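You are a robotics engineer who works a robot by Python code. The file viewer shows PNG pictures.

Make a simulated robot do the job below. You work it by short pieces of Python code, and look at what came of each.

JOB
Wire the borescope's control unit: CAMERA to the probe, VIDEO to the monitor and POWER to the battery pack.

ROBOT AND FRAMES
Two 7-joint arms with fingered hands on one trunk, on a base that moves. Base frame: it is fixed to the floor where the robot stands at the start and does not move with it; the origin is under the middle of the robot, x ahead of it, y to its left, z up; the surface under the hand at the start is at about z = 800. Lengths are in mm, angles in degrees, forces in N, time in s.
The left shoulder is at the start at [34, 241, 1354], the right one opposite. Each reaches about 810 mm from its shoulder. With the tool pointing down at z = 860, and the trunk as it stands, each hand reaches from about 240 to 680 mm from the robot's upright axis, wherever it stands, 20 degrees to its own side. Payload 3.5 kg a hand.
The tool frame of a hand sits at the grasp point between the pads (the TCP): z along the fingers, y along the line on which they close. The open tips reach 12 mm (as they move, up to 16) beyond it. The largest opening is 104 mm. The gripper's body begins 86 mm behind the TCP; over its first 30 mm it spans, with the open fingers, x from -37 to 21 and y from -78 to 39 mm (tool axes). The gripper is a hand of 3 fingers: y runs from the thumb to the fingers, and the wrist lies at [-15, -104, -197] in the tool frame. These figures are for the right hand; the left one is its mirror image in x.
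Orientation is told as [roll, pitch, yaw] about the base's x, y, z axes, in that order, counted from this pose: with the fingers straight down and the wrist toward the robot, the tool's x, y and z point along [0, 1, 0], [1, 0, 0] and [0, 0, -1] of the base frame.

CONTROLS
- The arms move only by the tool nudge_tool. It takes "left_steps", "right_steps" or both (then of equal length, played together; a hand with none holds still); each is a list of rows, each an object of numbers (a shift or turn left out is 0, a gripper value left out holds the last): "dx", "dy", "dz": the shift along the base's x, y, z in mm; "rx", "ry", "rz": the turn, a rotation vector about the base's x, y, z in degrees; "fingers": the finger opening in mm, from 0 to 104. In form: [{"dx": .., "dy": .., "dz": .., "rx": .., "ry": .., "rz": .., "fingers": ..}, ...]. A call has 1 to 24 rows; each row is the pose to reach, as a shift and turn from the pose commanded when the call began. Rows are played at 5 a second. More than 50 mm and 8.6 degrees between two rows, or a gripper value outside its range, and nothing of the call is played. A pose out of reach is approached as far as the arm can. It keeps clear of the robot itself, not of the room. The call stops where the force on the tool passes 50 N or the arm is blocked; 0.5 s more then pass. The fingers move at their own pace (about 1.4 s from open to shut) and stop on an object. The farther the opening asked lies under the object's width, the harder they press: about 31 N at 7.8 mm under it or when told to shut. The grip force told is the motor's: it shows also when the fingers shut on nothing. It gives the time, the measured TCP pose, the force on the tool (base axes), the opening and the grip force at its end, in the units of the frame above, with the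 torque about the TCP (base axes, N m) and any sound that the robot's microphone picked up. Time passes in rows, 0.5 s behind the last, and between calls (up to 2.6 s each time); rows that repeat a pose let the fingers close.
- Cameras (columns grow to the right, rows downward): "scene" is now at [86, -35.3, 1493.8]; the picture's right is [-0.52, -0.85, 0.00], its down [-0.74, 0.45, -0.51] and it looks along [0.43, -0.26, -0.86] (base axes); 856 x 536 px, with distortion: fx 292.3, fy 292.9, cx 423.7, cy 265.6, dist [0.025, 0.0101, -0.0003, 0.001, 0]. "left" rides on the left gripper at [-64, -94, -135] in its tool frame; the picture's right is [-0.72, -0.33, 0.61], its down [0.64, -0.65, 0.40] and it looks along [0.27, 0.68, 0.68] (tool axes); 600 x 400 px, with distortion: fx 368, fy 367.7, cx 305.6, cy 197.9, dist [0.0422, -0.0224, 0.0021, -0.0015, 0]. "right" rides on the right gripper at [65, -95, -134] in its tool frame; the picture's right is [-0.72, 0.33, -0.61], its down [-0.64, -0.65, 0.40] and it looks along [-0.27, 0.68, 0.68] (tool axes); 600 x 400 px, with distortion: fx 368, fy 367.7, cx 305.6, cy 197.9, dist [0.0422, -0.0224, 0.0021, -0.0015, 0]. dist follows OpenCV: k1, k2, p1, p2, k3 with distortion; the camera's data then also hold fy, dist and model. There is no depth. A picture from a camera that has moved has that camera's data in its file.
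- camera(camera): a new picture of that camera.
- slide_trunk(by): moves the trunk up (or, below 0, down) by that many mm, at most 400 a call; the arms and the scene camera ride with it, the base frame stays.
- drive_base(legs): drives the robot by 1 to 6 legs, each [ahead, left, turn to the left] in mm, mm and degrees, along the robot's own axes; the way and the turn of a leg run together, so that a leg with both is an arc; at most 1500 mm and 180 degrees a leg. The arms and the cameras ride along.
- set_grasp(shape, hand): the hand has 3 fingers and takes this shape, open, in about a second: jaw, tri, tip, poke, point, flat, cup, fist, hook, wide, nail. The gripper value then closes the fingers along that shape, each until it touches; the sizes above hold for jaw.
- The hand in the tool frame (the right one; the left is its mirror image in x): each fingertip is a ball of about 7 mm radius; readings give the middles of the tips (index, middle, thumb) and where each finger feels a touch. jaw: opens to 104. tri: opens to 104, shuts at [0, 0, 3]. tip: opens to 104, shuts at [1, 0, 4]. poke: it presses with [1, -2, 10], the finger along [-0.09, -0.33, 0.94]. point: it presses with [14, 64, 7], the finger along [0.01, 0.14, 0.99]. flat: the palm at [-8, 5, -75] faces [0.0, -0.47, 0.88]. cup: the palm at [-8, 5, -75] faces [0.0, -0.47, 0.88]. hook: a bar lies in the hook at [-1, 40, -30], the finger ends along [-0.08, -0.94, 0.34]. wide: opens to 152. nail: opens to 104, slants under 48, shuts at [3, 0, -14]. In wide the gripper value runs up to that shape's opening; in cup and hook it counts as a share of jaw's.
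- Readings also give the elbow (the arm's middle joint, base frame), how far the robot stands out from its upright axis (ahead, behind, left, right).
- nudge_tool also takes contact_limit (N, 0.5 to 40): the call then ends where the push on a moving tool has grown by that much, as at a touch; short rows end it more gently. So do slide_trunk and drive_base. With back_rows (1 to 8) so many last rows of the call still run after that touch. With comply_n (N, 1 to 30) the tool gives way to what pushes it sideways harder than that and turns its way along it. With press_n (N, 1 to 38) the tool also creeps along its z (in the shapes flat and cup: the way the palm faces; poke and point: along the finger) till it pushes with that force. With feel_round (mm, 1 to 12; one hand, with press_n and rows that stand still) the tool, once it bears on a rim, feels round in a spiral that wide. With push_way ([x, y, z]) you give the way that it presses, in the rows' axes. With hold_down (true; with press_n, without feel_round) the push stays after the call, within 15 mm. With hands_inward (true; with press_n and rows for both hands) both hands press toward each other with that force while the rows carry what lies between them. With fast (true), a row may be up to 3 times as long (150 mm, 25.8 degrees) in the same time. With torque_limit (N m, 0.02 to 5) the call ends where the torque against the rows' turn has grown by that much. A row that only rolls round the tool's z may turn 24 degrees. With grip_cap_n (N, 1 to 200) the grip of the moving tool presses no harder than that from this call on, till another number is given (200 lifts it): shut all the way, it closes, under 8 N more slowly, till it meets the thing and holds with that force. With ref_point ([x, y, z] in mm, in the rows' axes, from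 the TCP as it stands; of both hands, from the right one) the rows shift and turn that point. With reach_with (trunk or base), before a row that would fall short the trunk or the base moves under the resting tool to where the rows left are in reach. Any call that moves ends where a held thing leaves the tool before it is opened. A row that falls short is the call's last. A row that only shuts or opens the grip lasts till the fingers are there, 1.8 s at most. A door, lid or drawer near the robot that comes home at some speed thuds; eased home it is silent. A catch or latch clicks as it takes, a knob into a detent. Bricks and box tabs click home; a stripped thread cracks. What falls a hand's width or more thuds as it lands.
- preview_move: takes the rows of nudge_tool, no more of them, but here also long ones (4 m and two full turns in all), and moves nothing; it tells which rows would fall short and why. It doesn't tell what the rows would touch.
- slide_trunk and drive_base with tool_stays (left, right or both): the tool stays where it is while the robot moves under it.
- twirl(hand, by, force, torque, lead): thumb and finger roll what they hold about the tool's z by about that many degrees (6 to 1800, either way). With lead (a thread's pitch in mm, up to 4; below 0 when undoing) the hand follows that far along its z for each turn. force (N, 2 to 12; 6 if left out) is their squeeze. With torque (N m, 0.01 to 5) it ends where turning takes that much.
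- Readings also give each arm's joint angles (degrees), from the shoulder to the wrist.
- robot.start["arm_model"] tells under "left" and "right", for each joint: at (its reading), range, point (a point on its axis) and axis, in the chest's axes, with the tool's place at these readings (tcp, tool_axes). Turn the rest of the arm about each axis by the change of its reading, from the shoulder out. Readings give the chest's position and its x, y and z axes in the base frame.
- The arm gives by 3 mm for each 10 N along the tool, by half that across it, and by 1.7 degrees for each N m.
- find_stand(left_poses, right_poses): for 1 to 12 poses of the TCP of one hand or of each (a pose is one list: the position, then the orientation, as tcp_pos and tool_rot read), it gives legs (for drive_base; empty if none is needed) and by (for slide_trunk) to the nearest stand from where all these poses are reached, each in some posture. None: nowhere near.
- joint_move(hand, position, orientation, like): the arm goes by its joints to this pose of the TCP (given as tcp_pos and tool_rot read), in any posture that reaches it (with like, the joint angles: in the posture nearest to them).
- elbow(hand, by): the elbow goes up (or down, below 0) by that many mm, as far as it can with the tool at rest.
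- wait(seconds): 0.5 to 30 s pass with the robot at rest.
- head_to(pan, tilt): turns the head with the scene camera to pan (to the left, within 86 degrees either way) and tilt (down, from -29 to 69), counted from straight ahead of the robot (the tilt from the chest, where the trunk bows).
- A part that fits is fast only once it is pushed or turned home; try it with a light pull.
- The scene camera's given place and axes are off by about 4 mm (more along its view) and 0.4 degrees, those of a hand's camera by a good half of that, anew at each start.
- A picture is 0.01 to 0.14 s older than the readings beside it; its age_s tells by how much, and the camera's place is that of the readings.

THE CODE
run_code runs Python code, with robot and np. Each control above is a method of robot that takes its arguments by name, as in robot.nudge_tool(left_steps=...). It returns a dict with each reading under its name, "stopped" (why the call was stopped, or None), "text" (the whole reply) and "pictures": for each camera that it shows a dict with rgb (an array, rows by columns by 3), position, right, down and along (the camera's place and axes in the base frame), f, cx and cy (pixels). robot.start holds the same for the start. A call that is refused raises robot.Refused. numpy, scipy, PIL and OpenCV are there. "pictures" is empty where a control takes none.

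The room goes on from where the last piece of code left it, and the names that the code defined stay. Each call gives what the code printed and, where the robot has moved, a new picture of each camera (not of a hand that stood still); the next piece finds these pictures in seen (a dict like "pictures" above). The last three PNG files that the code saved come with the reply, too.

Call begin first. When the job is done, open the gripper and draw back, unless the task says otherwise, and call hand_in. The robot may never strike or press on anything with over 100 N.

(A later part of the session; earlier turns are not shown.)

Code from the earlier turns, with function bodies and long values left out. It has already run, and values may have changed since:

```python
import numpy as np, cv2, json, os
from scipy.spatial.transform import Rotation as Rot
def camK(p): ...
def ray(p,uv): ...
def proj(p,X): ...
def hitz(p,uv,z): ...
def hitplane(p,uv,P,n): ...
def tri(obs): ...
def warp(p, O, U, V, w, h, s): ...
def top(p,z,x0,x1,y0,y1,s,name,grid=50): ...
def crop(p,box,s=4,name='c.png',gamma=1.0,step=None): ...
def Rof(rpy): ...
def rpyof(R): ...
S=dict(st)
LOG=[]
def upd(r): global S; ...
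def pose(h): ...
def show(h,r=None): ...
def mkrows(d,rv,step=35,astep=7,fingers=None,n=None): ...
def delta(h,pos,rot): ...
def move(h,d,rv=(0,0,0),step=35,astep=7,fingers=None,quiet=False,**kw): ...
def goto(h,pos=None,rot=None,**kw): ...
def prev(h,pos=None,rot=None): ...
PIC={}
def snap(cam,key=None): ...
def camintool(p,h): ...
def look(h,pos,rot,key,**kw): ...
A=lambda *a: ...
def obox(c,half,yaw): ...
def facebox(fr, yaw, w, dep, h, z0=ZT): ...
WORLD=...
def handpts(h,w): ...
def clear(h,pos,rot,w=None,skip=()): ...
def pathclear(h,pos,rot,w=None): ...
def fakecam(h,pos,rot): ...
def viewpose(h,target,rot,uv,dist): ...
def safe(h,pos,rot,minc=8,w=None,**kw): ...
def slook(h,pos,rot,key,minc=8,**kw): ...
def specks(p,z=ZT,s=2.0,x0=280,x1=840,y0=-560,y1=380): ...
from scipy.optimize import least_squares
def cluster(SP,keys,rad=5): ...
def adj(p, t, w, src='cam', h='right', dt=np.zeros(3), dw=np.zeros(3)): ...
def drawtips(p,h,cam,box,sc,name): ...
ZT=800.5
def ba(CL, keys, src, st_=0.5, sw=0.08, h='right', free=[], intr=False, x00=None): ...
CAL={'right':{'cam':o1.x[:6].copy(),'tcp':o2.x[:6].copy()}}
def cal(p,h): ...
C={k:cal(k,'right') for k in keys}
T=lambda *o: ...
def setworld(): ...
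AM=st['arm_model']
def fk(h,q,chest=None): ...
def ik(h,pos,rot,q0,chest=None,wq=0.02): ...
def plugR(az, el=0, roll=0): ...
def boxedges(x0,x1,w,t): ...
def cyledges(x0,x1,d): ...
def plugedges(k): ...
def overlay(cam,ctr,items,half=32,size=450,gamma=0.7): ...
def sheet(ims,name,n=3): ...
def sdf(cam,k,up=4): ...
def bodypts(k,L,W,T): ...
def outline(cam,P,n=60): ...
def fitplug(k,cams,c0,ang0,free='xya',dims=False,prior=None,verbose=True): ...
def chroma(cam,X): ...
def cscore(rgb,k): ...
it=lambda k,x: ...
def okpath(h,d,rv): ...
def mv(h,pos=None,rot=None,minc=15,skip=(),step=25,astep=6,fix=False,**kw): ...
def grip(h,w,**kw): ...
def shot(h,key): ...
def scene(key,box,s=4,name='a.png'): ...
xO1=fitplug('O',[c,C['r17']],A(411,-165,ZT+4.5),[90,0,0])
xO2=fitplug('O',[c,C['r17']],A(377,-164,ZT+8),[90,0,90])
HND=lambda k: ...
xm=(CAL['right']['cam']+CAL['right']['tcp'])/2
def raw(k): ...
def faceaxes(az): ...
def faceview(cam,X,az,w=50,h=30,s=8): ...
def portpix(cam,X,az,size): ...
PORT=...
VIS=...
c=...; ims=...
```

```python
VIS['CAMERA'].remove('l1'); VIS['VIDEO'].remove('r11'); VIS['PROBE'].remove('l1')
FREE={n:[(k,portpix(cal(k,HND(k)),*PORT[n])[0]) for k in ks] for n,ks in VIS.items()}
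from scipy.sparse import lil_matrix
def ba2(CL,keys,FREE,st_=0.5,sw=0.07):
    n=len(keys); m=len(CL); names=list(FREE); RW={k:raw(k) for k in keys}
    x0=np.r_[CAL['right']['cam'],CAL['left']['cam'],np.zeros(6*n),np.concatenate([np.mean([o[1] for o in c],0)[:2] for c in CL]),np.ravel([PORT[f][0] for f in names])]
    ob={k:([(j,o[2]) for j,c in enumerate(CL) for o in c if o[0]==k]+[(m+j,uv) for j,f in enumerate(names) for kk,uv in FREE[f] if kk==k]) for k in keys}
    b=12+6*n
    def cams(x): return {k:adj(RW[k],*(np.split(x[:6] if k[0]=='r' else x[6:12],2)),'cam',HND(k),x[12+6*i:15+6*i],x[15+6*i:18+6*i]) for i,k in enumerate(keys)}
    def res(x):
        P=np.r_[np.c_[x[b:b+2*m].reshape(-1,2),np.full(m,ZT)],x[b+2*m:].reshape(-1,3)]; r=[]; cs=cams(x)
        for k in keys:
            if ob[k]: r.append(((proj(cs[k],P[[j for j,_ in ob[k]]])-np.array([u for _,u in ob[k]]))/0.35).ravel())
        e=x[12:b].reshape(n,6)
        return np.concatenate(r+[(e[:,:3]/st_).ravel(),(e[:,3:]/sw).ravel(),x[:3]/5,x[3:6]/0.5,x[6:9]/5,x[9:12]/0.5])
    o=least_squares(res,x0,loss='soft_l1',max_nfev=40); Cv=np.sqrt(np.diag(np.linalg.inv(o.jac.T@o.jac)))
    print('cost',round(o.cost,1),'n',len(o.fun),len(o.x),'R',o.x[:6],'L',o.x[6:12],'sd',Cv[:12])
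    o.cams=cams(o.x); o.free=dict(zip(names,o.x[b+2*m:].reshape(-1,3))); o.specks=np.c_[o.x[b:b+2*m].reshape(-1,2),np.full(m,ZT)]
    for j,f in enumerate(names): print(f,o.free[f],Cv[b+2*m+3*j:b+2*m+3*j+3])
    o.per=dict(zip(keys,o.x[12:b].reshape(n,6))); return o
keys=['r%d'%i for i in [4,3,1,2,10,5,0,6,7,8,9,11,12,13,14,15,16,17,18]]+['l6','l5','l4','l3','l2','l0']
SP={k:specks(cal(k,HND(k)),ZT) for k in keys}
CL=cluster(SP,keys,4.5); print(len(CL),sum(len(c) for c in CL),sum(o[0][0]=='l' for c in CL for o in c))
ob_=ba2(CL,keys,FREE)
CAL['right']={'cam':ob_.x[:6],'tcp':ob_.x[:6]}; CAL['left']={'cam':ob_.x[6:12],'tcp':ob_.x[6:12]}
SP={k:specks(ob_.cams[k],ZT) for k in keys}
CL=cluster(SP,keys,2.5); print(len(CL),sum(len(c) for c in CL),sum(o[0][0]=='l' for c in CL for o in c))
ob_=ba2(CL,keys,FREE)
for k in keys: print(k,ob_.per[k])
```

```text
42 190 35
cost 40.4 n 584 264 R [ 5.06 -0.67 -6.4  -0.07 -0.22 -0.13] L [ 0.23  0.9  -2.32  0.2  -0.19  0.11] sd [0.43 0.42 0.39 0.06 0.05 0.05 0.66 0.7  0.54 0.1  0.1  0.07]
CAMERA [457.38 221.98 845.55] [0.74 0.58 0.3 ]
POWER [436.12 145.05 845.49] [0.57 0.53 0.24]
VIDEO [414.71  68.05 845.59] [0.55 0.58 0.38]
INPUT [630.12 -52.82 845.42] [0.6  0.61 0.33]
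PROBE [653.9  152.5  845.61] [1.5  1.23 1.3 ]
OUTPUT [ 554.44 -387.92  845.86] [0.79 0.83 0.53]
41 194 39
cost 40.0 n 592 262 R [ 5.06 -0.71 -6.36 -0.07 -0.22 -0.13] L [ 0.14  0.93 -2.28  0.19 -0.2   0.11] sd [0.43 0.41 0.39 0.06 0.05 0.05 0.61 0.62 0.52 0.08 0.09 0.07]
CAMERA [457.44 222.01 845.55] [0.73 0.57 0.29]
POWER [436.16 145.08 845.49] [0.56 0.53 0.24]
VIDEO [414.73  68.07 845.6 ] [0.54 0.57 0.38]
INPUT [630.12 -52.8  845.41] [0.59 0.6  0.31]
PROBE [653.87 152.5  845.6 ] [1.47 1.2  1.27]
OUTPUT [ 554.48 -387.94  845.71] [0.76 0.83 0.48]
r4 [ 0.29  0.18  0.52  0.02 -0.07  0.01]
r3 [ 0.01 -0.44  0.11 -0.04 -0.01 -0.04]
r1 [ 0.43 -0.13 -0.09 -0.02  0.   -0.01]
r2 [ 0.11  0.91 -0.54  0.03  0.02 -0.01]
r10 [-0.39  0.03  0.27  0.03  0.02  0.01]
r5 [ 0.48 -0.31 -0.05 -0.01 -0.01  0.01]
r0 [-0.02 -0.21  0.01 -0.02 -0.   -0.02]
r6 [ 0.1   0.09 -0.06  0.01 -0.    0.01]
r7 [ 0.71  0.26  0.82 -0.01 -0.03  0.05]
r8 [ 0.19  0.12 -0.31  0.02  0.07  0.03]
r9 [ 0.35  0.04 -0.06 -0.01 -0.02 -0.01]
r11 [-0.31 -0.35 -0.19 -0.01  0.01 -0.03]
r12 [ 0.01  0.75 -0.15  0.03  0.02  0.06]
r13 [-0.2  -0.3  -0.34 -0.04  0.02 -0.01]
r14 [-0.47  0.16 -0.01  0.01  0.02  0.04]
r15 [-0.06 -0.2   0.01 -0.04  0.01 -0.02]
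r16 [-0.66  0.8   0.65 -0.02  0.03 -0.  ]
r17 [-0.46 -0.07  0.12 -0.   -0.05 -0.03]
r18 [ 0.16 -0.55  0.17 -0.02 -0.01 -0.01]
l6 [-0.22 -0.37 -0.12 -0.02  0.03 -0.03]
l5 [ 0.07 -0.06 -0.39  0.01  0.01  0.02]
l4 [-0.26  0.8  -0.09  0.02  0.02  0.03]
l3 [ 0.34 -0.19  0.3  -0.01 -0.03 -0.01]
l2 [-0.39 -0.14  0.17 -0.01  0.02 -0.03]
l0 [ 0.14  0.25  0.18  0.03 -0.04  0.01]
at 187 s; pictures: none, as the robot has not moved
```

```python
CAL['right']={'cam':ob_.x[:6],'tcp':ob_.x[:6]}; CAL['left']={'cam':ob_.x[6:12],'tcp':ob_.x[6:12]}
MAP=ob_.specks.copy()
for n,az in dict(CAMERA=-15.5,POWER=-15.5,VIDEO=-15.5,INPUT=-1.5,PROBE=0,OUTPUT=-2).items():
    P=ob_.free[n].copy(); P[2]=845.5; PORT[n]=(P,az,PORT[n][2])
for k in keys: C[k]=ob_.cams[k]
WORLD['mon']=facebox([627.5,-137],-1.5,168,128,90,ZT); WORLD['probe']=facebox([653.5,100],0,104,104,92,ZT); WORLD['bat']=facebox([552,-458],-2,139,102,135,ZT)
mv('left',[420,-20,980],[0,0,-30])
mv('left',[400,330,980],[0,0,-30])
def Rflat(az,a):
    # closing axis upright, thumb up, plug along +x tool leaned by a
    n,u,v=faceaxes(az); y=A(0,0,-1); zz=np.cross(n,y); s,c=np.sin(np.radians(a)),np.cos(np.radians(a))
    return np.c_[c*n-s*zz,y,s*n+c*zz]
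Rp=Rof([40,0,-1]); Ri=Rflat(-15.5,40); print(rpyof(Ri))
q,e=ik('right',A(375,-166,813),Rp,S['right_joint angles']); print(q,e)
d=PORT['CAMERA'][0]-17*faceaxes(-15.5)[0]
rv=Rot.from_matrix(Ri@Rp.T).as_rotvec()
for f in np.linspace(0,1,7):
    R=Rot.from_rotvec(rv*f).as_matrix()@Rp; p=A(400,-166,900)*(1-f)+A(390,100,900)*f
    q,e=ik('right',p,R,q); print(p,q,round(e,1),fk('right',q)[2][3],fk('right',q)[2][5])
q,e=ik('right',d,Ri,q); print(d,q,e,fk('right',q)[2][3],fk('right',q)[2][5]); print(clear('right',d,Ri,9))
print(robot.find_stand(right_poses=[list(d)+list(rpyof(Ri))])['text'])
```

```text
left t 188.9 pos [419.5, -20.7, 980.2] rot [-0.6, 0.0, -30.4] F [-0.1, -1.0, 0.7] M [0.02, -0.01, -0.02] w 15.2 g 0.0 stop None
   q [43.2, 11.2, -54.7, 115.3, 20.9, -93.4, 35.6] {}
left t 192.3 pos [401.7, 329.3, 976.8] rot [0.0, 0.0, -29.9] F [-0.1, 0.6, 1.4] M [-0.03, -0.03, 0.01] w 15.2 g 0.1 stop None
   q [5.4, 79.1, -13.8, 124.0, 68.8, -48.9, 8.2] {}
solution.py:74: UserWarning: Gimbal lock detected. Setting third angle to zero since it is not possible to uniquely determine all angles.
[145.5  90.    0. ]
[-12.45  14.19   0.33 107.83  50.39 -50.1    5.22] 0.01531385614584299
[ 400. -166.  900.] [ -6.35  15.77   2.25 120.15  45.5  -64.34  19.22] 0.0 [  21.24 -324.12  978.89] [ 293.22 -302.46 1041.41]
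[ 398.33 -121.67  900.  ] [ -8.27   3.75   2.25 120.86  37.71 -66.12  34.61] 0.0 [   9.06 -261.93  969.3 ] [ 282.74 -264.07 1027.98]
[396.67 -77.33 900.  ] [-11.4   -9.43   1.89 120.91  29.62 -65.95  47.98] 0.0 [  -6.35 -192.61  974.95] [ 269.22 -220.18 1015.63]
[395. -33. 900.] [-15.75 -21.    -0.61 119.81  21.88 -62.29  62.26] 0.0 [ -22.81 -132.69  995.15] [ 254.29 -170.74 1006.06]
[393.33  11.33 900.  ] [-19.41 -21.   -11.24 117.08  12.84 -53.4   90.9 ] 0.0 [ -39.88 -127.75 1002.22] [ 239.8  -116.44 1000.6 ]
[391.67  55.67 900.  ] [-20.35 -21.   -21.73 112.39   0.21 -46.57 124.01] 0.0 [ -44.82 -123.05 1005.96] [ 227.52  -58.67 1000.02]
[390. 100. 900.] [-17.73 -21.   -31.96 105.62 -14.96 -43.65 162.38] 0.0 [ -34.19 -118.78 1004.36] [ 218.92    0.71 1004.39]
[441.05 226.55 845.5 ] [  8.91 -21.   -37.31  67.26  -2.59 -28.08 170.  ] 40.67496467399704 [  91.63 -116.73  996.03] [291.71  70.44 938.78]
{'table': 6.4, 'cu': 0.2, 'mon': 252.2, 'screen': 295.8, 'probe': 198.7, 'rod': 238.3, 'bat': 432.3}
legs: []
by: -100.0
at 192 s; pictures: scene, left
```

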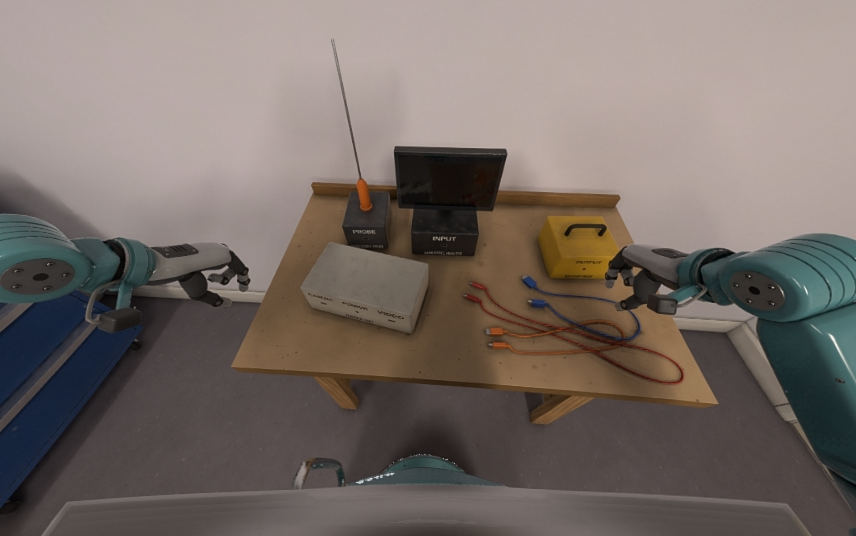

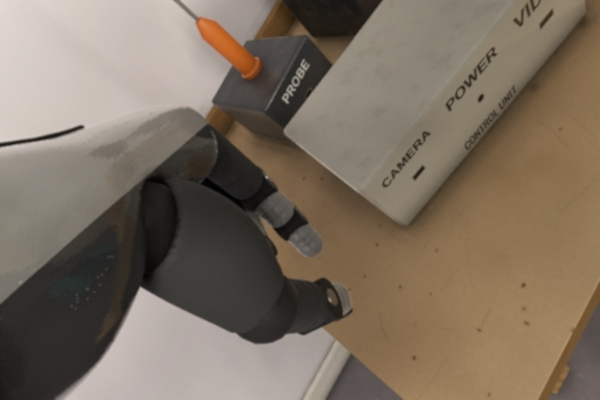

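```python
import warnings; warnings.filterwarnings('ignore')
def rodr(a,th):
    K=np.array([[0,-a[2],a[1]],[a[2],0,-a[0]],[-a[1],a[0],0]]); return np.eye(3)+np.sin(th)*K+(1-np.cos(th))*K@K
_M={h:(np.array(AM[h]['point']),np.array([np.array(a)/np.linalg.norm(a) for a in AM[h]['axis']]),np.array(AM[h]['at']),np.array(AM[h]['tcp']),np.array(AM[h]['tool_axes']).T) for h in('left','right')}
def fk(h,q,chest=None):
    P,Ax,at,tcp,Rt=_M[h]; R=np.eye(3); t=np.zeros(3); pts=[]
    for i in range(7):
        pts.append(R@P[i]+t); Ri=rodr(Ax[i],np.radians(q[i]-at[i])); t=R@(P[i]-Ri@P[i])+t; R=R@Ri
    cp,ca=chest if chest else (np.array(S['chest position']),np.array(S['chest axes']).T)
    return cp+ca@(R@tcp+t),ca@R@Rt,[cp+ca@p for p in pts]
def chestat(z,x=0,y=0,hd=0):
    th=np.interp(z,[1100,1270,1356,1510],[9.5,4.6,2.25,0.3]); cx=np.interp(z,[1100,1270,1356,1510],[60,29,13.8,2])
    Rz=Rot.from_euler('z',hd,degrees=True).as_matrix()
    return (A(x,y,z)+Rz@A(cx,0,0),Rz@Rot.from_euler('y',th,degrees=True).as_matrix())
def margin(h,q):
    lo,hi=np.array(AM[h]['range']).T.copy(); lo[3]=20; return np.minimum(q-lo,hi-q).min()
def iks(h,pos,R,chest,n=12,seed=0):
    rs=np.random.RandomState(seed); lo,hi=np.array(AM[h]['range']).T.copy(); lo[3]=25; mid=(lo+hi)/2; out=[]
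    R=np.array(R,float); R=Rof(R) if R.ndim==1 else R
    def res(q):
        p,Rq,_=fk(h,q,chest); return np.r_[p-pos,3*np.degrees(cv2.Rodrigues(Rq@R.T)[0].ravel()),0.5*((q-mid)/(hi-mid))**3]
    for i in range(n):
        q0=A(rs.uniform(-20,70),rs.uniform(0,60),rs.uniform(-80,40),rs.uniform(50,120),rs.uniform(-120,120),rs.uniform(-90,90),rs.uniform(-140,140))
        o=least_squares(res,q0,bounds=(lo+1,hi-1),max_nfev=60)
        if np.linalg.norm(o.fun[:6])<1 and not any(np.abs(o.x-q).max()<25 for q in out): out.append(o.x)
    return sorted(out,key=lambda q:-margin(h,q))
for z,y in[(1270,0),(1170,0),(1270,200),(1170,200),(1270,400),(1170,400)]:
    print(z,y)
    for q in iks('right',d,Ri,chestat(z,0,y))[:3]: print('   ',q.round(),margin('right',q).round(),fk('right',q,chestat(z,0,y))[2][3].round())
```

```text
1270 0
    [  39.  -15.  -90.   58.  -16.  -47. -108.] 8.0 [ 210. -132. 1035.]
    [ 29. -17. -73.  58. 156.  44.  57.] 6.0 [ 170. -126. 1016.]
    [  19.  -21.  -57.   58.  -32.  -38. -137.] 2.0 [ 131. -109. 1008.]
1170 0
    [  39.  -13.  -79.   83.  -12.  -66. -126.] 10.0 [ 223. -147.  925.]
    [ 17. -21. -57.  83. 154.  58.  28.] 2.0 [ 128. -109.  901.]
1270 200
    [  30.   23.  -78.   99.  -14.  -46. -120.] 45.0 [ 178. -130. 1010.]
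    [  58.   20. -114.   99.  -15.  -54.  -85.] 33.0 [ 277. -118. 1085.]
    [  11.   15.  -54.   99.  -10.  -42. -150.] 22.0 [101. -95. 975.]
1170 200
    [  28.   23.  -67.  120.   -5.  -64. -137.] 24.0 [ 180. -134.  902.]
    [  73.   23. -114.  120.   -3.  -67.  -88.] 24.0 [ 325. -133. 1038.]
    [   9.   11.  -47.  120.   -5.  -62. -163.] 9.0 [ 97. -77. 868.]
1270 400
    [  15.   52.  -58.  108.   -2.  -23. -133.] 36.0 [ 100.  -62. 1068.]
    [-12.  13.  -4. 108.  42. -44. 140.] 32.0 [ -7.  94. 978.]
    [  61.   52. -119.  108.  -37.  -34.  -71.] 28.0 [ 212.  -64. 1145.]
1170 400
    [  28.   65.  -64.  130.    3.  -36. -126.] 14.0 [ 132. -103. 1030.]
    [  84.   62. -129.  130.  -21.  -40.  -83.] 14.0 [ 221.  -96. 1112.]
    [   5.   55.  -36.  130.   18.  -38. -152.] 14.0 [ 84. -79. 981.]
at 192 s; pictures: none, as the robot has not moved
```

```python
def Rtop(az,a): return Rof([a,0,az-90])   # plug along +x tool, hand leaning back by a
for h,a,stands in(('left',25,[(1270,0,0),(1170,0,0),(1170,40,-100)]),('right',40,[(1270,0,200),(1270,0,400),(1170,0,400),(1270,0,550)])):
    for n in('PROBE','CAMERA'):
        P,az,_=PORT[n]; d=P-17*faceaxes(az)[0]+A(0,0,3)
        for z,x,y in stands:
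            qs=[q for q in iks(h,d,Rtop(az,a),chestat(z,x,y),n=8)][:2]
            print(h,n,(z,x,y),[(list(q.round().astype(int)),int(margin(h,q))) for q in qs])
```

```text
left PROBE (1270, 0, 0) [([np.int64(58), np.int64(14), np.int64(-44), np.int64(36), np.int64(81), np.int64(-54), np.int64(-103)], 16), ([np.int64(65), np.int64(18), np.int64(-71), np.int64(36), np.int64(-73), np.int64(46), np.int64(76)], 16)]
left PROBE (1170, 0, 0) [([np.int64(63), np.int64(27), np.int64(-51), np.int64(66), np.int64(81), np.int64(-60), np.int64(-78)], 45), ([np.int64(76), np.int64(33), np.int64(-78), np.int64(66), np.int64(-79), np.int64(46), np.int64(101)], 45)]
left PROBE (1170, 40, -100) [([np.int64(64), np.int64(47), np.int64(-60), np.int64(76), np.int64(-82), np.int64(55), np.int64(95)], 55), ([np.int64(54), np.int64(41), np.int64(-41), np.int64(76), np.int64(86), np.int64(-65), np.int64(-85)], 50)]
left CAMERA (1270, 0, 0) [([np.int64(45), np.int64(57), np.int64(-67), np.int64(94), np.int64(-77), np.int64(43), np.int64(79)], 49), ([np.int64(28), np.int64(50), np.int64(-41), np.int64(94), np.int64(-90), np.int64(56), np.int64(81)], 49)]
left CAMERA (1170, 0, 0) [([np.int64(44), np.int64(64), np.int64(-51), np.int64(111), np.int64(-82), np.int64(54), np.int64(95)], 32), ([np.int64(38), np.int64(62), np.int64(-42), np.int64(111), np.int64(95), np.int64(-58), np.int64(-84)], 32)]
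left CAMERA (1170, 40, -100) [([np.int64(19), np.int64(79), np.int64(-30), np.int64(109), np.int64(-65), np.int64(54), np.int64(73)], 34), ([np.int64(10), np.int64(74), np.int64(-16), np.int64(109), np.int64(110), np.int64(-60), np.int64(-104)], 34)]
right PROBE (1270, 0, 200) []
right PROBE (1270, 0, 400) [([np.int64(42), np.int64(7), np.int64(-39), np.int64(57), np.int64(-26), np.int64(-76), np.int64(140)], 29), ([np.int64(40), np.int64(5), np.int64(-34), np.int64(57), np.int64(151), np.int64(75), np.int64(-42)], 13)]
right PROBE (1170, 0, 400) [([np.int64(50), np.int64(19), np.int64(-49), np.int64(82), np.int64(-10), np.int64(-97), np.int64(138)], 17), ([np.int64(40), np.int64(6), np.int64(-27), np.int64(82), np.int64(150), np.int64(91), np.int64(-58)], 14)]
right PROBE (1270, 0, 550) [([np.int64(43), np.int64(27), np.int64(-44), np.int64(60), np.int64(-9), np.int64(-66), np.int64(140)], 32), ([np.int64(37), np.int64(-7), np.int64(25), np.int64(60), np.int64(-54), np.int64(-46), np.int64(102)], 16)]
right CAMERA (1270, 0, 200) []
right CAMERA (1270, 0, 400) [([np.int64(74), np.int64(10), np.int64(-121), np.int64(91), np.int64(48), np.int64(-108), np.int64(-144)], 7), ([np.int64(16), np.int64(1), np.int64(-43), np.int64(91), np.int64(-45), np.int64(-110), np.int64(149)], 5)]
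right CAMERA (1170, 0, 400) [([np.int64(97), np.int64(9), np.int64(-126), np.int64(110), np.int64(68), np.int64(-108), np.int64(-134)], 6), ([np.int64(11), np.int64(-13), np.int64(-31), np.int64(110), np.int64(-67), np.int64(-109), np.int64(122)], 5)]
right CAMERA (1270, 0, 550) [([np.int64(10), np.int64(21), np.int64(-32), np.int64(104), np.int64(-32), np.int64(-101), np.int64(145)], 13), ([np.int64(0), np.int64(-11), np.int64(-1), np.int64(104), np.int64(-58), np.int64(-75), np.int64(119)], 11)]
at 192 s; pictures: none, as the robot has not moved
```

```python
np.set_printoptions(legacy='1.25')
Rp=Rtop(90,22)
for z,x,y in[(1200,0,-110),(1170,0,-110),(1170,20,-140)]:
    ch=chestat(z,x,y)
    for nm,p,R in[('O1',A(409,-166,812),Rp),('PROBE',PORT['PROBE'][0]-A(17,0,-3),Rtop(0,22)),('CAM',PORT['CAMERA'][0]-A(17,0,-3),Rtop(-15.5,22))]:
        qs=[q for q in iks('left',p,R,ch,n=8) if q[5]<0][:1]
        print((z,x,y),nm,[(q.round(),int(margin('left',q)),fk('left',q,ch)[2][3].round()) for q in qs])
mv('right',[400,-330,1020],[0,0,0]); mv('left',[430,330,1020],[0,0,-30])
r=upd(robot.drive_base(legs=[[0,-110,0]])); print(r['stopped'],S['robot x, y, heading']); show('left'); show('right')
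r=upd(robot.slide_trunk(by=-85)); print(r['stopped'],S['chest position'],S['chest axes'],S['stands out'],S['left_elbow'],S['right_elbow']); show('left'); show('right')
```

```text
(1200, 0, -110) O1 [(array([  39.,  -12.,  -71.,   82.,  -16., -108.,   56.]), 6, array([226.,  40., 960.]))]
(1200, 0, -110) PROBE [(array([  64.,   31.,  -49.,   47.,   93.,  -66., -100.]), 27, array([ 299.,  268., 1069.]))]
(1200, 0, -110) CAM [(array([  41.,   70.,  -50.,   94.,  113.,  -60., -108.]), 49, array([ 147.,  406., 1104.]))]
(1170, 0, -110) O1 [(array([  24.,  -22.,  -54.,   87.,  -42., -104.,   35.]), 1, array([162.,  -2., 912.]))]
(1170, 0, -110) PROBE [(array([ 64.,  33., -43.,  55.,  87., -70., -94.]), 34, array([ 298.,  278., 1037.]))]
(1170, 0, -110) CAM [(array([  32.,   69.,  -34.,   99.,  109.,  -67., -103.]), 45, array([ 141.,  406., 1066.]))]
(1170, 20, -140) O1 [(array([  13.,  -21.,  -50.,   97.,  -51., -100.,   27.]), 1, array([134., -29., 898.]))]
(1170, 20, -140) PROBE [(array([ 62.,  40., -47.,  60.,  94., -68., -94.]), 40, array([ 298.,  279., 1043.]))]
(1170, 20, -140) CAM [(array([  19.,   71.,  -20.,   99.,  110.,  -70., -107.]), 44, array([ 136.,  382., 1066.]))]
right t 193.1 pos [401.8, -328.7, 1020.2] rot [0.0, -0.2, 0.1] F [0.8, 0.4, -0.5] M [0.02, 0.0, 0.01] w 26.9 g 0.0 stop None
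   q [9.4, 41.7, 7.2, 135.7, 39.1, -97.3, 24.3] {}
left t 194.2 pos [427.5, 329.9, 1022.3] rot [0.0, 0.1, -29.8] F [-0.1, -0.7, 0.2] M [0.0, -0.02, 0.0] w 15.2 g 0.1 stop None
   q [20.1, 73.4, -15.6, 120.6, 73.6, -61.6, 4.7] {}
None [-0.7, -109.8, 0.2]
left t 195.9 pos [427.8, 220.7, 1021.4] rot [0.1, 0.2, -29.8] F [0.2, 1.0, 0.2] M [-0.03, 0.02, -0.01] w 15.2 g 0.2 stop None
right t 195.9 pos [402.9, -439.1, 1020.7] rot [0.1, -0.2, 0.1] F [0.1, 0.3, 0.4] M [-0.01, 0.0, -0.01] w 26.9 g 0.0 stop None
None [51.2, -110.5, 1186.3] [[0.9896, 0.0, -0.1439], [0.0, 1.0, -0.0001], [0.1439, 0.0001, 0.9896]] [476.0, 240.0, 608.0, 550.0] [103.4, 427.5, 1139.4] [90.3, -582.0, 989.2]
left t 197.5 pos [426.5, 221.1, 937.5] rot [0.1, 0.4, -29.8] F [-0.3, 0.2, 0.6] M [-0.03, -0.01, 0.05] w 15.2 g 0.0 stop None
right t 197.5 pos [400.3, -439.4, 936.4] rot [0.1, -0.3, 0.1] F [-0.6, -0.8, 0.3] M [-0.03, -0.03, 0.02] w 26.9 g 0.0 stop None
at 198 s; pictures: scene, right, left
```

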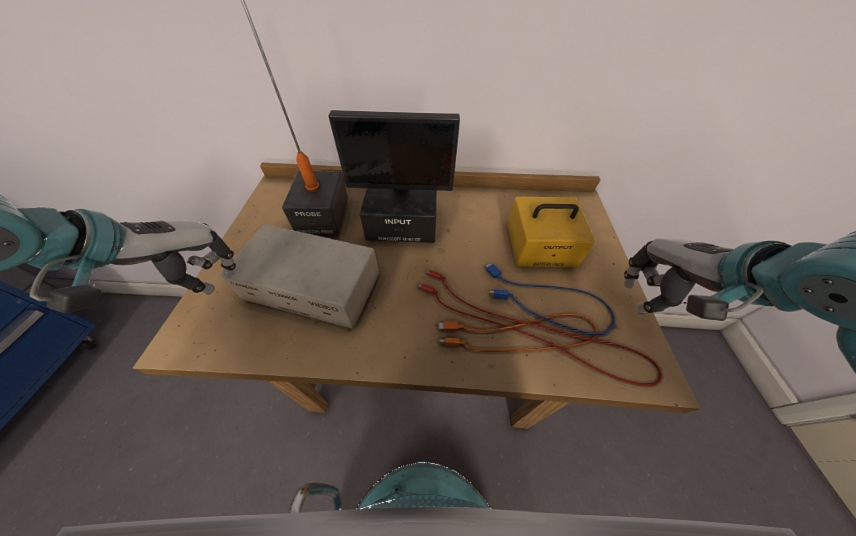

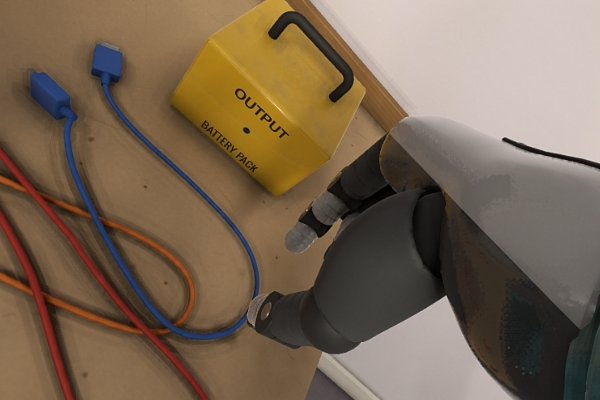

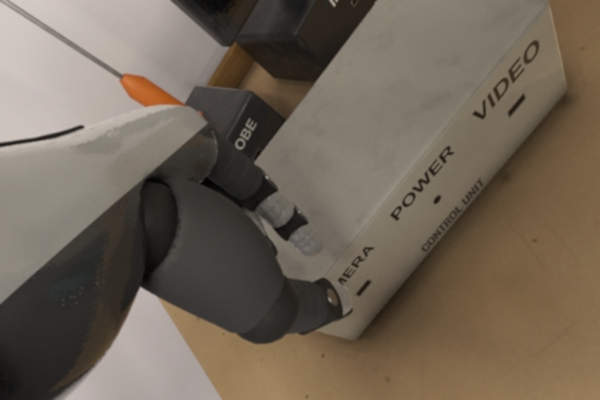

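```python
def reloc(c,ports=(),rad=4,sp=True,st_=1.0,sw=0.1,verbose=True):
    X=[];U=[]
    if sp:
        for P,uv,dd in specks(c,ZT):
            j=np.linalg.norm(MAP-P,axis=1).argmin()
            if np.linalg.norm(MAP[j]-P)<rad: X.append(MAP[j]);U.append(uv)
    for n in ports:
        uv,P,sc=portpix(c,*PORT[n]); X.append(PORT[n][0]);U.append(uv)
    if not X: print('no landmarks'); return c
    f=lambda x: adj(c,np.zeros(3),np.zeros(3),'cam','right',x[:3],x[3:])
    o=least_squares(lambda x:np.r_[((proj(f(x),X)-U)/0.4).ravel(),x[:3]/st_,x[3:]/sw],np.zeros(6),loss='soft_l1')
    if verbose: print('reloc n',len(X),'shift',o.x[:3],'turn',o.x[3:],'rms px',np.sqrt(np.mean((proj(f(o.x),X)-U)**2)).round(2))
    return f(o.x)
c=shot('left','l7'); reloc(c,['CAMERA','POWER','VIDEO'],st_=3)
c=shot('right','r19'); reloc(c,['OUTPUT'],st_=3)
mv('left',[400,300,960],[0,0,-30])
grip('right',26)
mv('right',[415,-200,900],[15,0,0])
mv('right',[412,-172,845],[15,0,0],fix=True)
c=shot('right','r20'); c2=reloc(c)
xO1=fitplug('O',[c],xO1[:3],xO1[3:6]); xO2=fitplug('O',[c],xO2[:3],xO2[3:6])
```

```text
reloc n 7 shift [-1.22 -0.08  0.31] turn [-0.01  0.   -0.  ] rms px 0.07
reloc n 6 shift [-0.07  0.47 -0.57] turn [-0.02 -0.01  0.04] rms px 0.12
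left t 199.8 pos [399.1, 298.6, 960.7] rot [-0.1, -0.6, -29.8] F [-0.3, 0.1, -0.3] M [-0.02, 0.02, 0.02] w 15.2 g 0.1 stop None
   q [26.4, 110.2, -38.0, 120.3, 112.7, -28.4, -21.5] {'cu': 35.3}
right t 200.4 pos [401.2, -439.5, 936.2] rot [0.1, -0.2, 0.1] F [0.7, -0.2, 0.6] M [0.01, 0.0, 0.02] w 25.0 g 0.1 stop None
   tips [[0.2, 20.2, 3.6], [-8.7, -4.5, -47.2], [-0.4, -21.2, 2.5]] None
right t 202.9 pos [413.3, -199.9, 899.2] rot [14.8, 0.3, 0.1] F [0.1, 0.5, 0.3] M [0.04, -0.02, -0.02] w 25.0 g 0.0 stop None
   q [24.7, 20.0, -33.6, 136.0, 13.1, -99.7, 50.6] {}
right t 205.0 pos [412.2, -173.1, 843.8] rot [14.7, -0.2, 0.1] F [0.6, 0.0, -0.7] M [0.0, -0.02, 0.02] w 25.0 g 0.1 stop None
   q [19.4, 18.4, -39.7, 129.1, 4.4, -89.0, 51.8] {'table': 29.8}
reloc n 11 shift [0.38 0.31 0.14] turn [0.02 0.02 0.02] rms px 0.09
O c [ 408.65 -163.92  805.  ] az,el,roll [90.28  0.    0.  ] dims [28. 16.  9.] med|r| 0.4
O c [ 374.79 -163.89  808.5 ] az,el,roll [88.24  0.   90.  ] dims [28. 16.  9.] med|r| 0.42
at 206 s; pictures: scene, right, left
```

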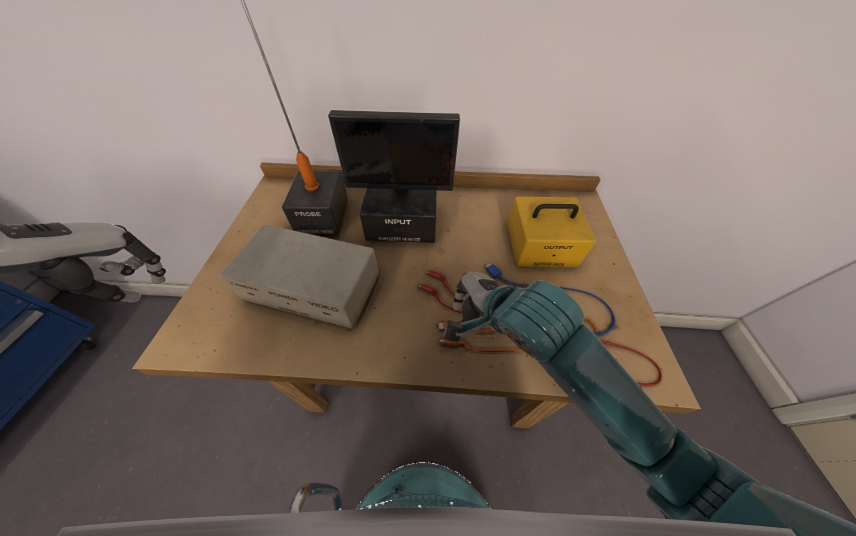

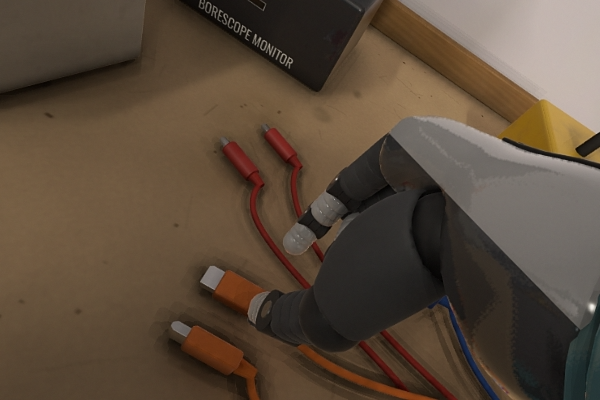

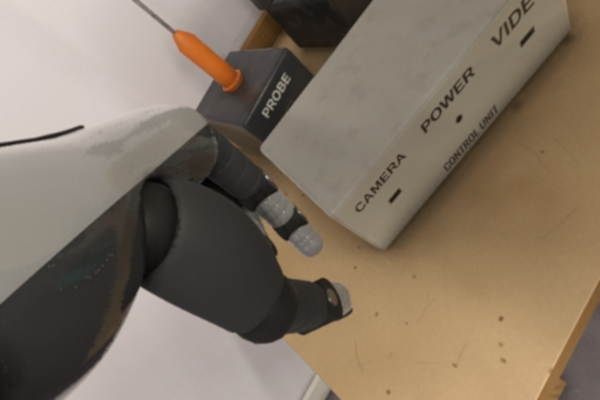

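```python
grip('right',54)
th=np.array(S['right_fingertips'][2]); R=Rof([10,0,0])
tgt=A(391,-165,815.5)-R@th
mv('right',tgt+A(0,0,22),[10,0,0],fix=True)
mv('right',tgt,[10,0,0],skip=('table',),step=4,contact_limit=3)
c1=shot('right','t1')
move('right',[-17,0,0],step=2.5,contact_limit=3)
c2=shot('right','t2')
move('right',[8,0,35],step=10)
mv('right',[410,-185,860],[10,0,0])
c=shot('right','r21')
sheet([q['rgb'] for q in(c1,c2)],'a.png',2)
```

```text
right t 206.7 pos [412.2, -173.1, 843.6] rot [14.8, -0.3, 0.1] F [0.6, -0.5, 0.5] M [-0.02, 0.01, -0.03] w 52.2 g 0.1 stop None
   tips [[-0.3, 34.2, 3.5], [-8.7, -4.5, -47.2], [-0.2, -35.5, 2.5]] None
right t 208.4 pos [427.5, -166.6, 838.2] rot [10.1, -0.2, -0.1] F [-1.0, -0.9, 0.6] M [0.01, 0.0, 0.01] w 52.3 g 0.0 stop None
   q [24.0, 15.9, -43.4, 124.3, 1.4, -92.0, 51.7] {'table': 25.6}
right t 210.2 pos [426.2, -163.5, 820.3] rot [10.1, 0.3, -0.2] F [0.0, 0.0, 1.1] M [0.0, 0.03, -0.01] w 52.3 g 0.0 stop None
   q [22.4, 16.1, -44.1, 121.8, 0.4, -88.6, 52.1] {}
right t 212.4 pos [408.4, -165.1, 818.8] rot [10.1, 0.3, -0.2] F [0.0, -0.4, -0.4] M [-0.03, 0.01, 0.02] w 52.3 g 0.0 stop None
right t 214.2 pos [417.3, -164.5, 853.3] rot [10.1, 0.3, -0.2] F [-0.2, -0.4, 0.8] M [-0.01, 0.01, -0.03] w 52.3 g 0.1 stop None
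right t 214.9 pos [409.8, -185.1, 860.1] rot [10.1, -0.1, 0.4] F [-0.6, -0.2, -0.5] M [0.0, 0.0, -0.01] w 52.3 g 0.1 stop None
   q [22.4, 18.1, -40.6, 131.6, 3.5, -96.5, 50.0] {'table': 38.8}
at 215 s; pictures: scene, right, a.png
```

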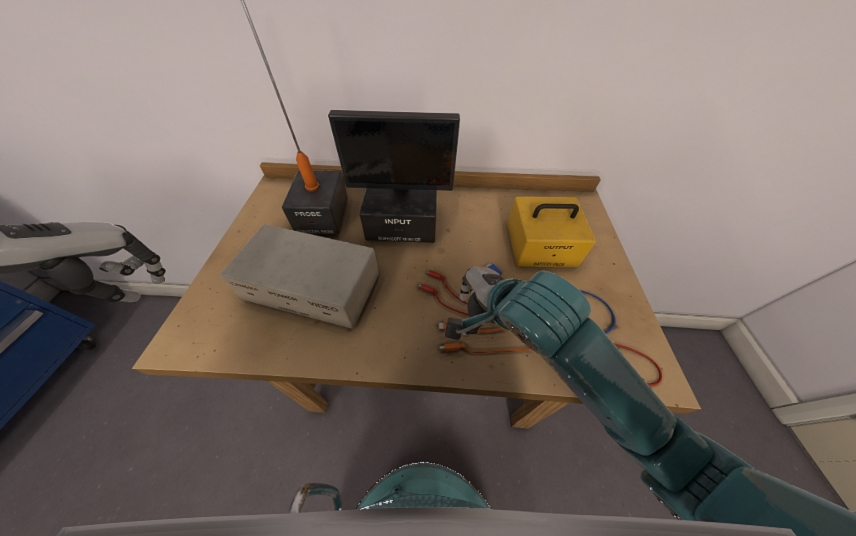

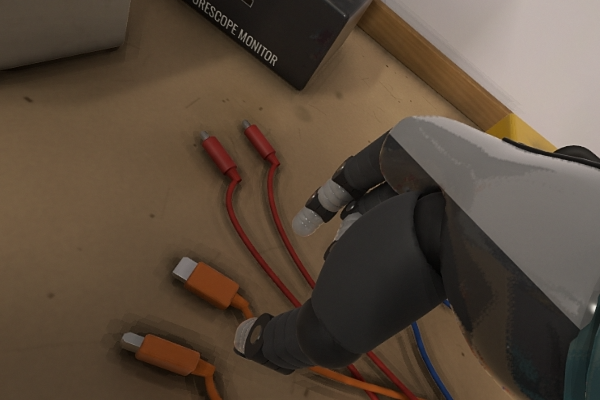

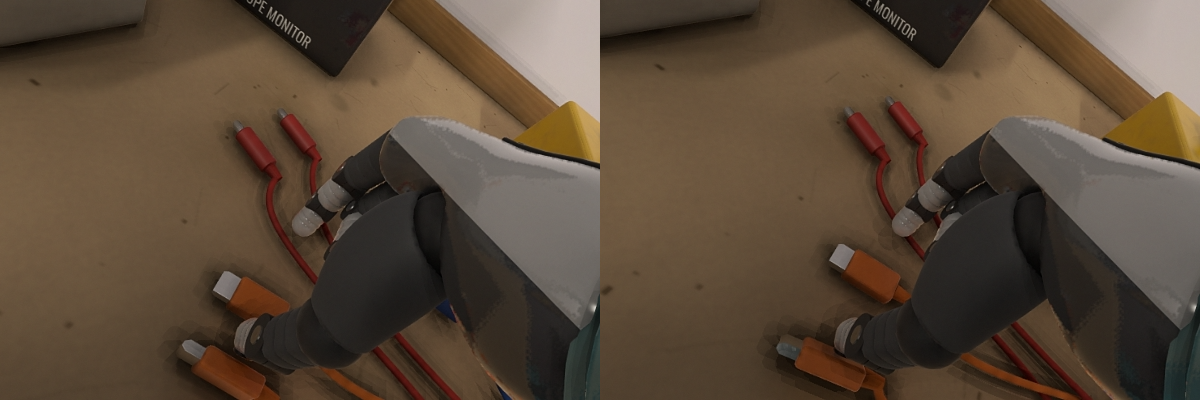

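```python
xO1=fitplug('O',[c],xO1[:3],xO1[3:6]); xO2=fitplug('O',[c],A(360,-165,808.5),[100,0,80],free='xyar')
grip('right',28)
def pinchoff(h):
    f=S[h+'_fingertips']; return (np.array(f[0])+np.array(f[2]))/2
R=Rtop(xO1[3],10); ax=plugR(*xO1[3:6])[:,0]
g=xO1[:3]-2*ax; g[2]=809; tgt=g-R@pinchoff('right')
mv('right',tgt+A(0,0,14),R,skip=('table',),fix=True)
r=move('right',[0,0,-18],step=2.5,contact_limit=3); print(r.get('right_touch'))
c1=shot('right','t1'); print(S['right_wrist_force'])
grip('right',0,grip_cap_n=20)
c2=shot('right','t2')
move('right',[0,0,30],step=8); print(S['right_fingertips'],LOG[-1].get('right_touch'))
c3=shot('right','t3')
sheet([np.array(crop(q,(190,190,350,350),3,None,0.7)) for q in(c1,c2,c3)],'a.png')
```

```text
O c [ 408.71 -163.56  805.  ] az,el,roll [90.13  0.    0.  ] dims [28. 16.  9.] med|r| 0.34
O c [ 365.54 -163.03  808.5 ] az,el,roll [98.51  0.   95.86] dims [28. 16.  9.] med|r| 0.35
right t 216.9 pos [409.6, -185.0, 860.1] rot [10.1, -0.1, 0.4] F [-1.0, -0.5, -0.4] M [0.01, -0.01, -0.01] w 24.5 g 0.0 stop None
   tips [[0.5, 20.7, 4.0], [-8.7, -4.5, -47.2], [0.7, -22.2, 3.0]] None
right t 218.9 pos [408.0, -168.2, 826.9] rot [10.2, 0.1, 0.1] F [-0.7, -0.3, -0.1] M [-0.03, -0.02, -0.03] w 25.0 g 0.1 stop None
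   q [20.5, 17.5, -44.7, 126.2, -0.6, -90.4, 52.8] {}
right t 221.0 pos [409.1, -168.5, 811.6] rot [10.2, 0.1, 0.1] F [0.8, -0.1, 1.3] M [-0.02, 0.01, 0.02] w 25.6 g 0.0 stop stopped in row 8 (right hand): the force on the tool changed by as much as was asked; the commanded pose now lies on the row's line, as far along as the tool got
[None, None, [-5.8, -23.3, 12.5]]
[0.0, 0.5, 0.0]
right t 223.3 pos [409.1, -168.5, 811.4] rot [10.2, 0.1, 0.1] F [-0.3, 0.6, -0.5] M [0.03, -0.02, 0.01] w 9.8 g 19.9 stop None
   tips [[0.6, 10.2, 3.5], [-9.1, -2.8, -54.6], [-0.5, -13.8, 2.6]] [[1.6, 6.6, 3.6], None, [0.0, -9.0, 2.9]]
right t 225.0 pos [410.6, -167.8, 841.6] rot [10.2, 0.0, 0.1] F [0.1, 0.0, 0.2] M [0.0, -0.02, 0.02] w 9.7 g 19.7 stop None
[[0.9, 9.9, 3.2], [-8.3, -2.7, -58.7], [1.2, -14.0, 3.6]] [[1.1, 6.4, 3.9], None, [0.0, -9.3, 4.3]]
at 225 s; pictures: scene, right, a.png
```

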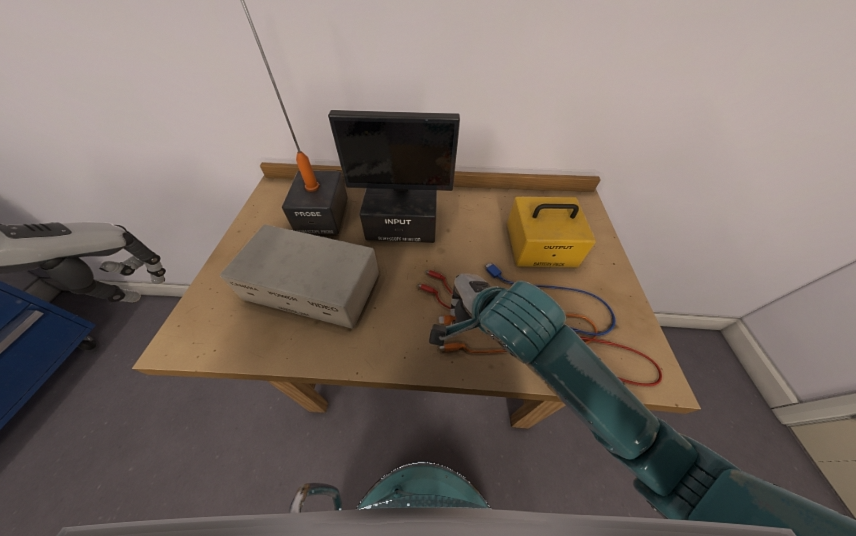

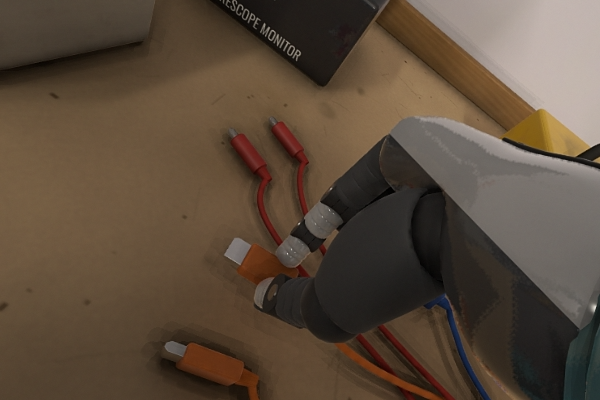

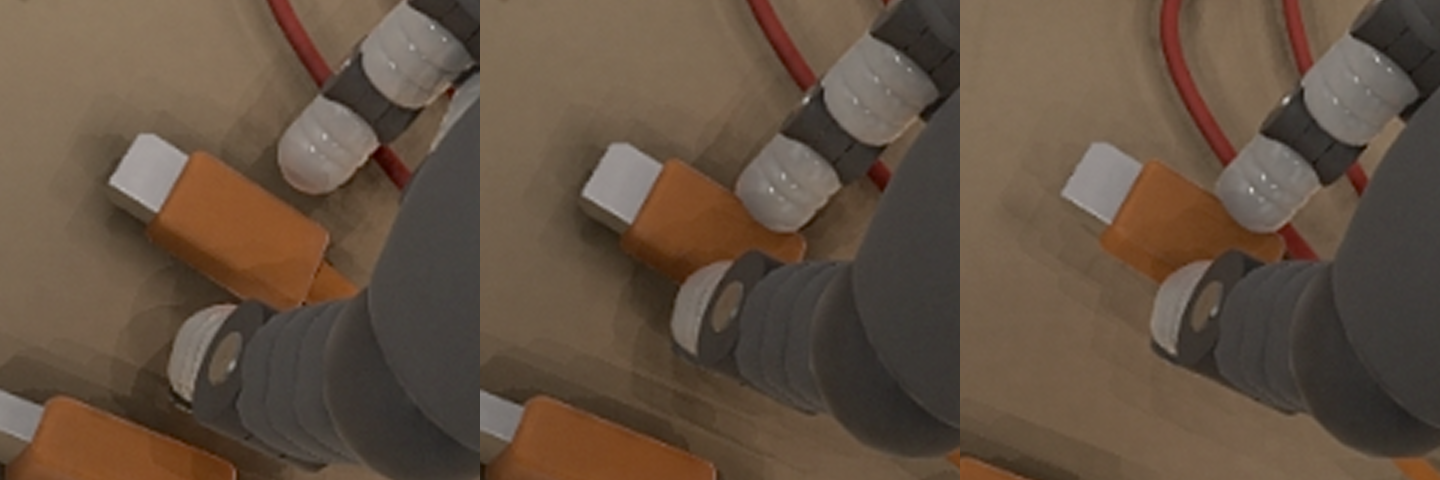

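```python
mv('right',[410,-240,920],[0,0,-10],step=12)
r=upd(robot.slide_trunk(by=90)); show('right')
mv('right',[410,-300,1040],[0,0,-10],step=12)
c=shot('right','t1')
r=upd(robot.slide_trunk(by=110,contact_limit=4)); show('right'); print(S['chest position'])
c2=shot('right','t2')
sheet([q['rgb'] for q in(c,c2)],'b.png',2)
scene('t5',(380,220,660,420),4,'a.png')
```

```text
right t 226.8 pos [408.5, -196.9, 873.6] rot [6.4, 0.1, -3.5] F [-0.1, 0.3, -0.3] M [0.02, -0.01, -0.01] w 0.0 g 3.7 stop stopped in row 5 (right hand): the held thing left the tool; the commanded pose is now the measured one
   q [24.7, 16.3, -41.7, 132.9, -0.1, -104.6, 50.7] {'table': 27.1}
Traceback (most recent call last):
  File "code49", line 2, in <module>
    mv('right',[410,-240,920],[0,0,-10],step=12)
    ~~^^^^^^^^^^^^^^^^^^^^^^^^^^^^^^^^^^^^^^^^^^
  File "code29", line 20, in mv
    if r['stopped'] and 'contact_limit' not in kw: raise RuntimeError(r['stopped'])
                                                   ^^^^^^^^^^^^^^^^^^^^^^^^^^^^^^^^
RuntimeError: stopped in row 5 (right hand): the held thing left the tool; the commanded pose is now the measured one
at 227 s; pictures: scene, right
```

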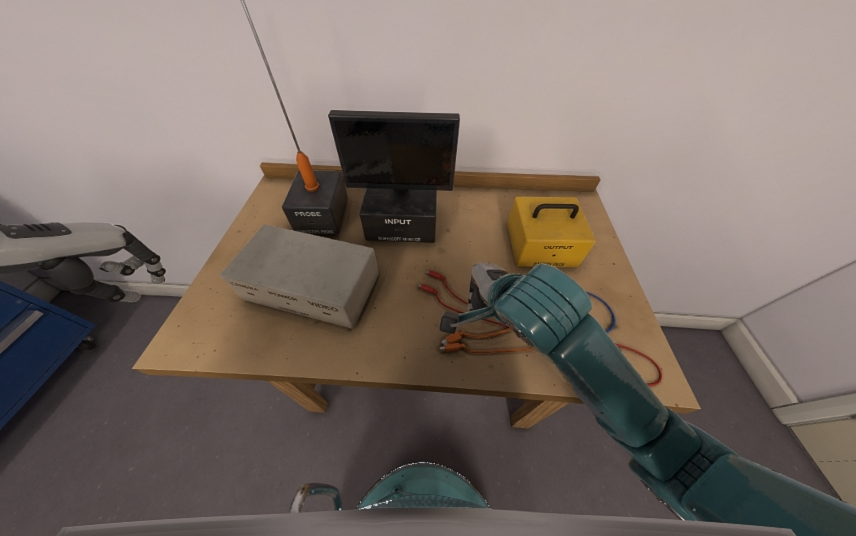

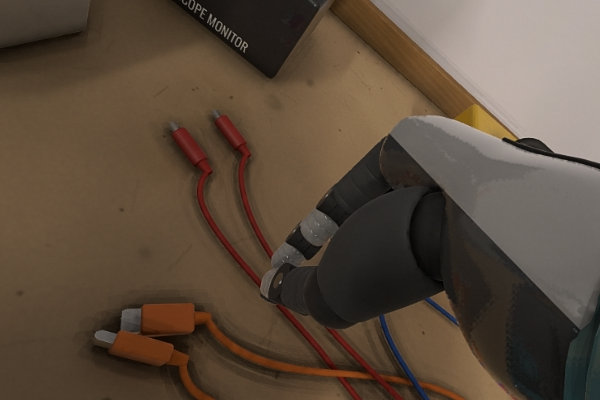

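```python
grip('right',26)
mv('right',[395,-185,865],[6,0,5])
c=shot('right','r22')
top(c,ZT+8,320,460,-260,-110,7,'a.png',grid=20)
mv('right',[380,-190,850],[6,0,45])
c2=shot('right','r23')
xO1=fitplug('O',[c,c2],A(383,-175,805),[108,0,0]); xO2=fitplug('O',[c,c2],A(363,-163,808.5),[98,0,90],free='xyar')
sheet([overlay(q,xO1[:3],it('O',xO1)+it('O',xO2),half=45,size=650) for q in(c,c2)],'b.png',2)
```

```text
right t 228.0 pos [408.6, -196.9, 873.7] rot [6.4, 0.1, -3.5] F [-0.4, 0.4, -0.3] M [-0.02, 0.0, 0.02] w 24.8 g 0.0 stop None
   tips [[0.1, 19.0, 3.8], [-9.1, -4.1, -47.1], [-0.1, -20.4, 2.8]] None
right t 228.8 pos [393.0, -183.5, 865.6] rot [5.8, 0.0, 5.0] F [0.9, -0.1, 0.5] M [0.01, 0.0, 0.02] w 24.8 g 0.0 stop None
   q [23.6, 18.3, -43.5, 133.9, 3.1, -100.6, 46.5] {}
right t 231.2 pos [382.8, -190.5, 850.2] rot [6.2, -0.1, 45.0] F [-0.8, -0.7, 0.4] M [0.0, 0.03, -0.01] w 24.8 g 0.0 stop None
   q [27.1, 32.8, -39.6, 129.1, 39.3, -78.7, 14.3] {'table': 36.4}
O c [ 384.28 -167.96  805.  ] az,el,roll [120.44   0.     0.  ] dims [28. 16.  9.] med|r| 1.57
O c [ 364.94 -163.39  808.5 ] az,el,roll [101.15   0.   101.29] dims [28. 16.  9.] med|r| 2.34
at 232 s; pictures: scene, right, a.png, b.png
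```

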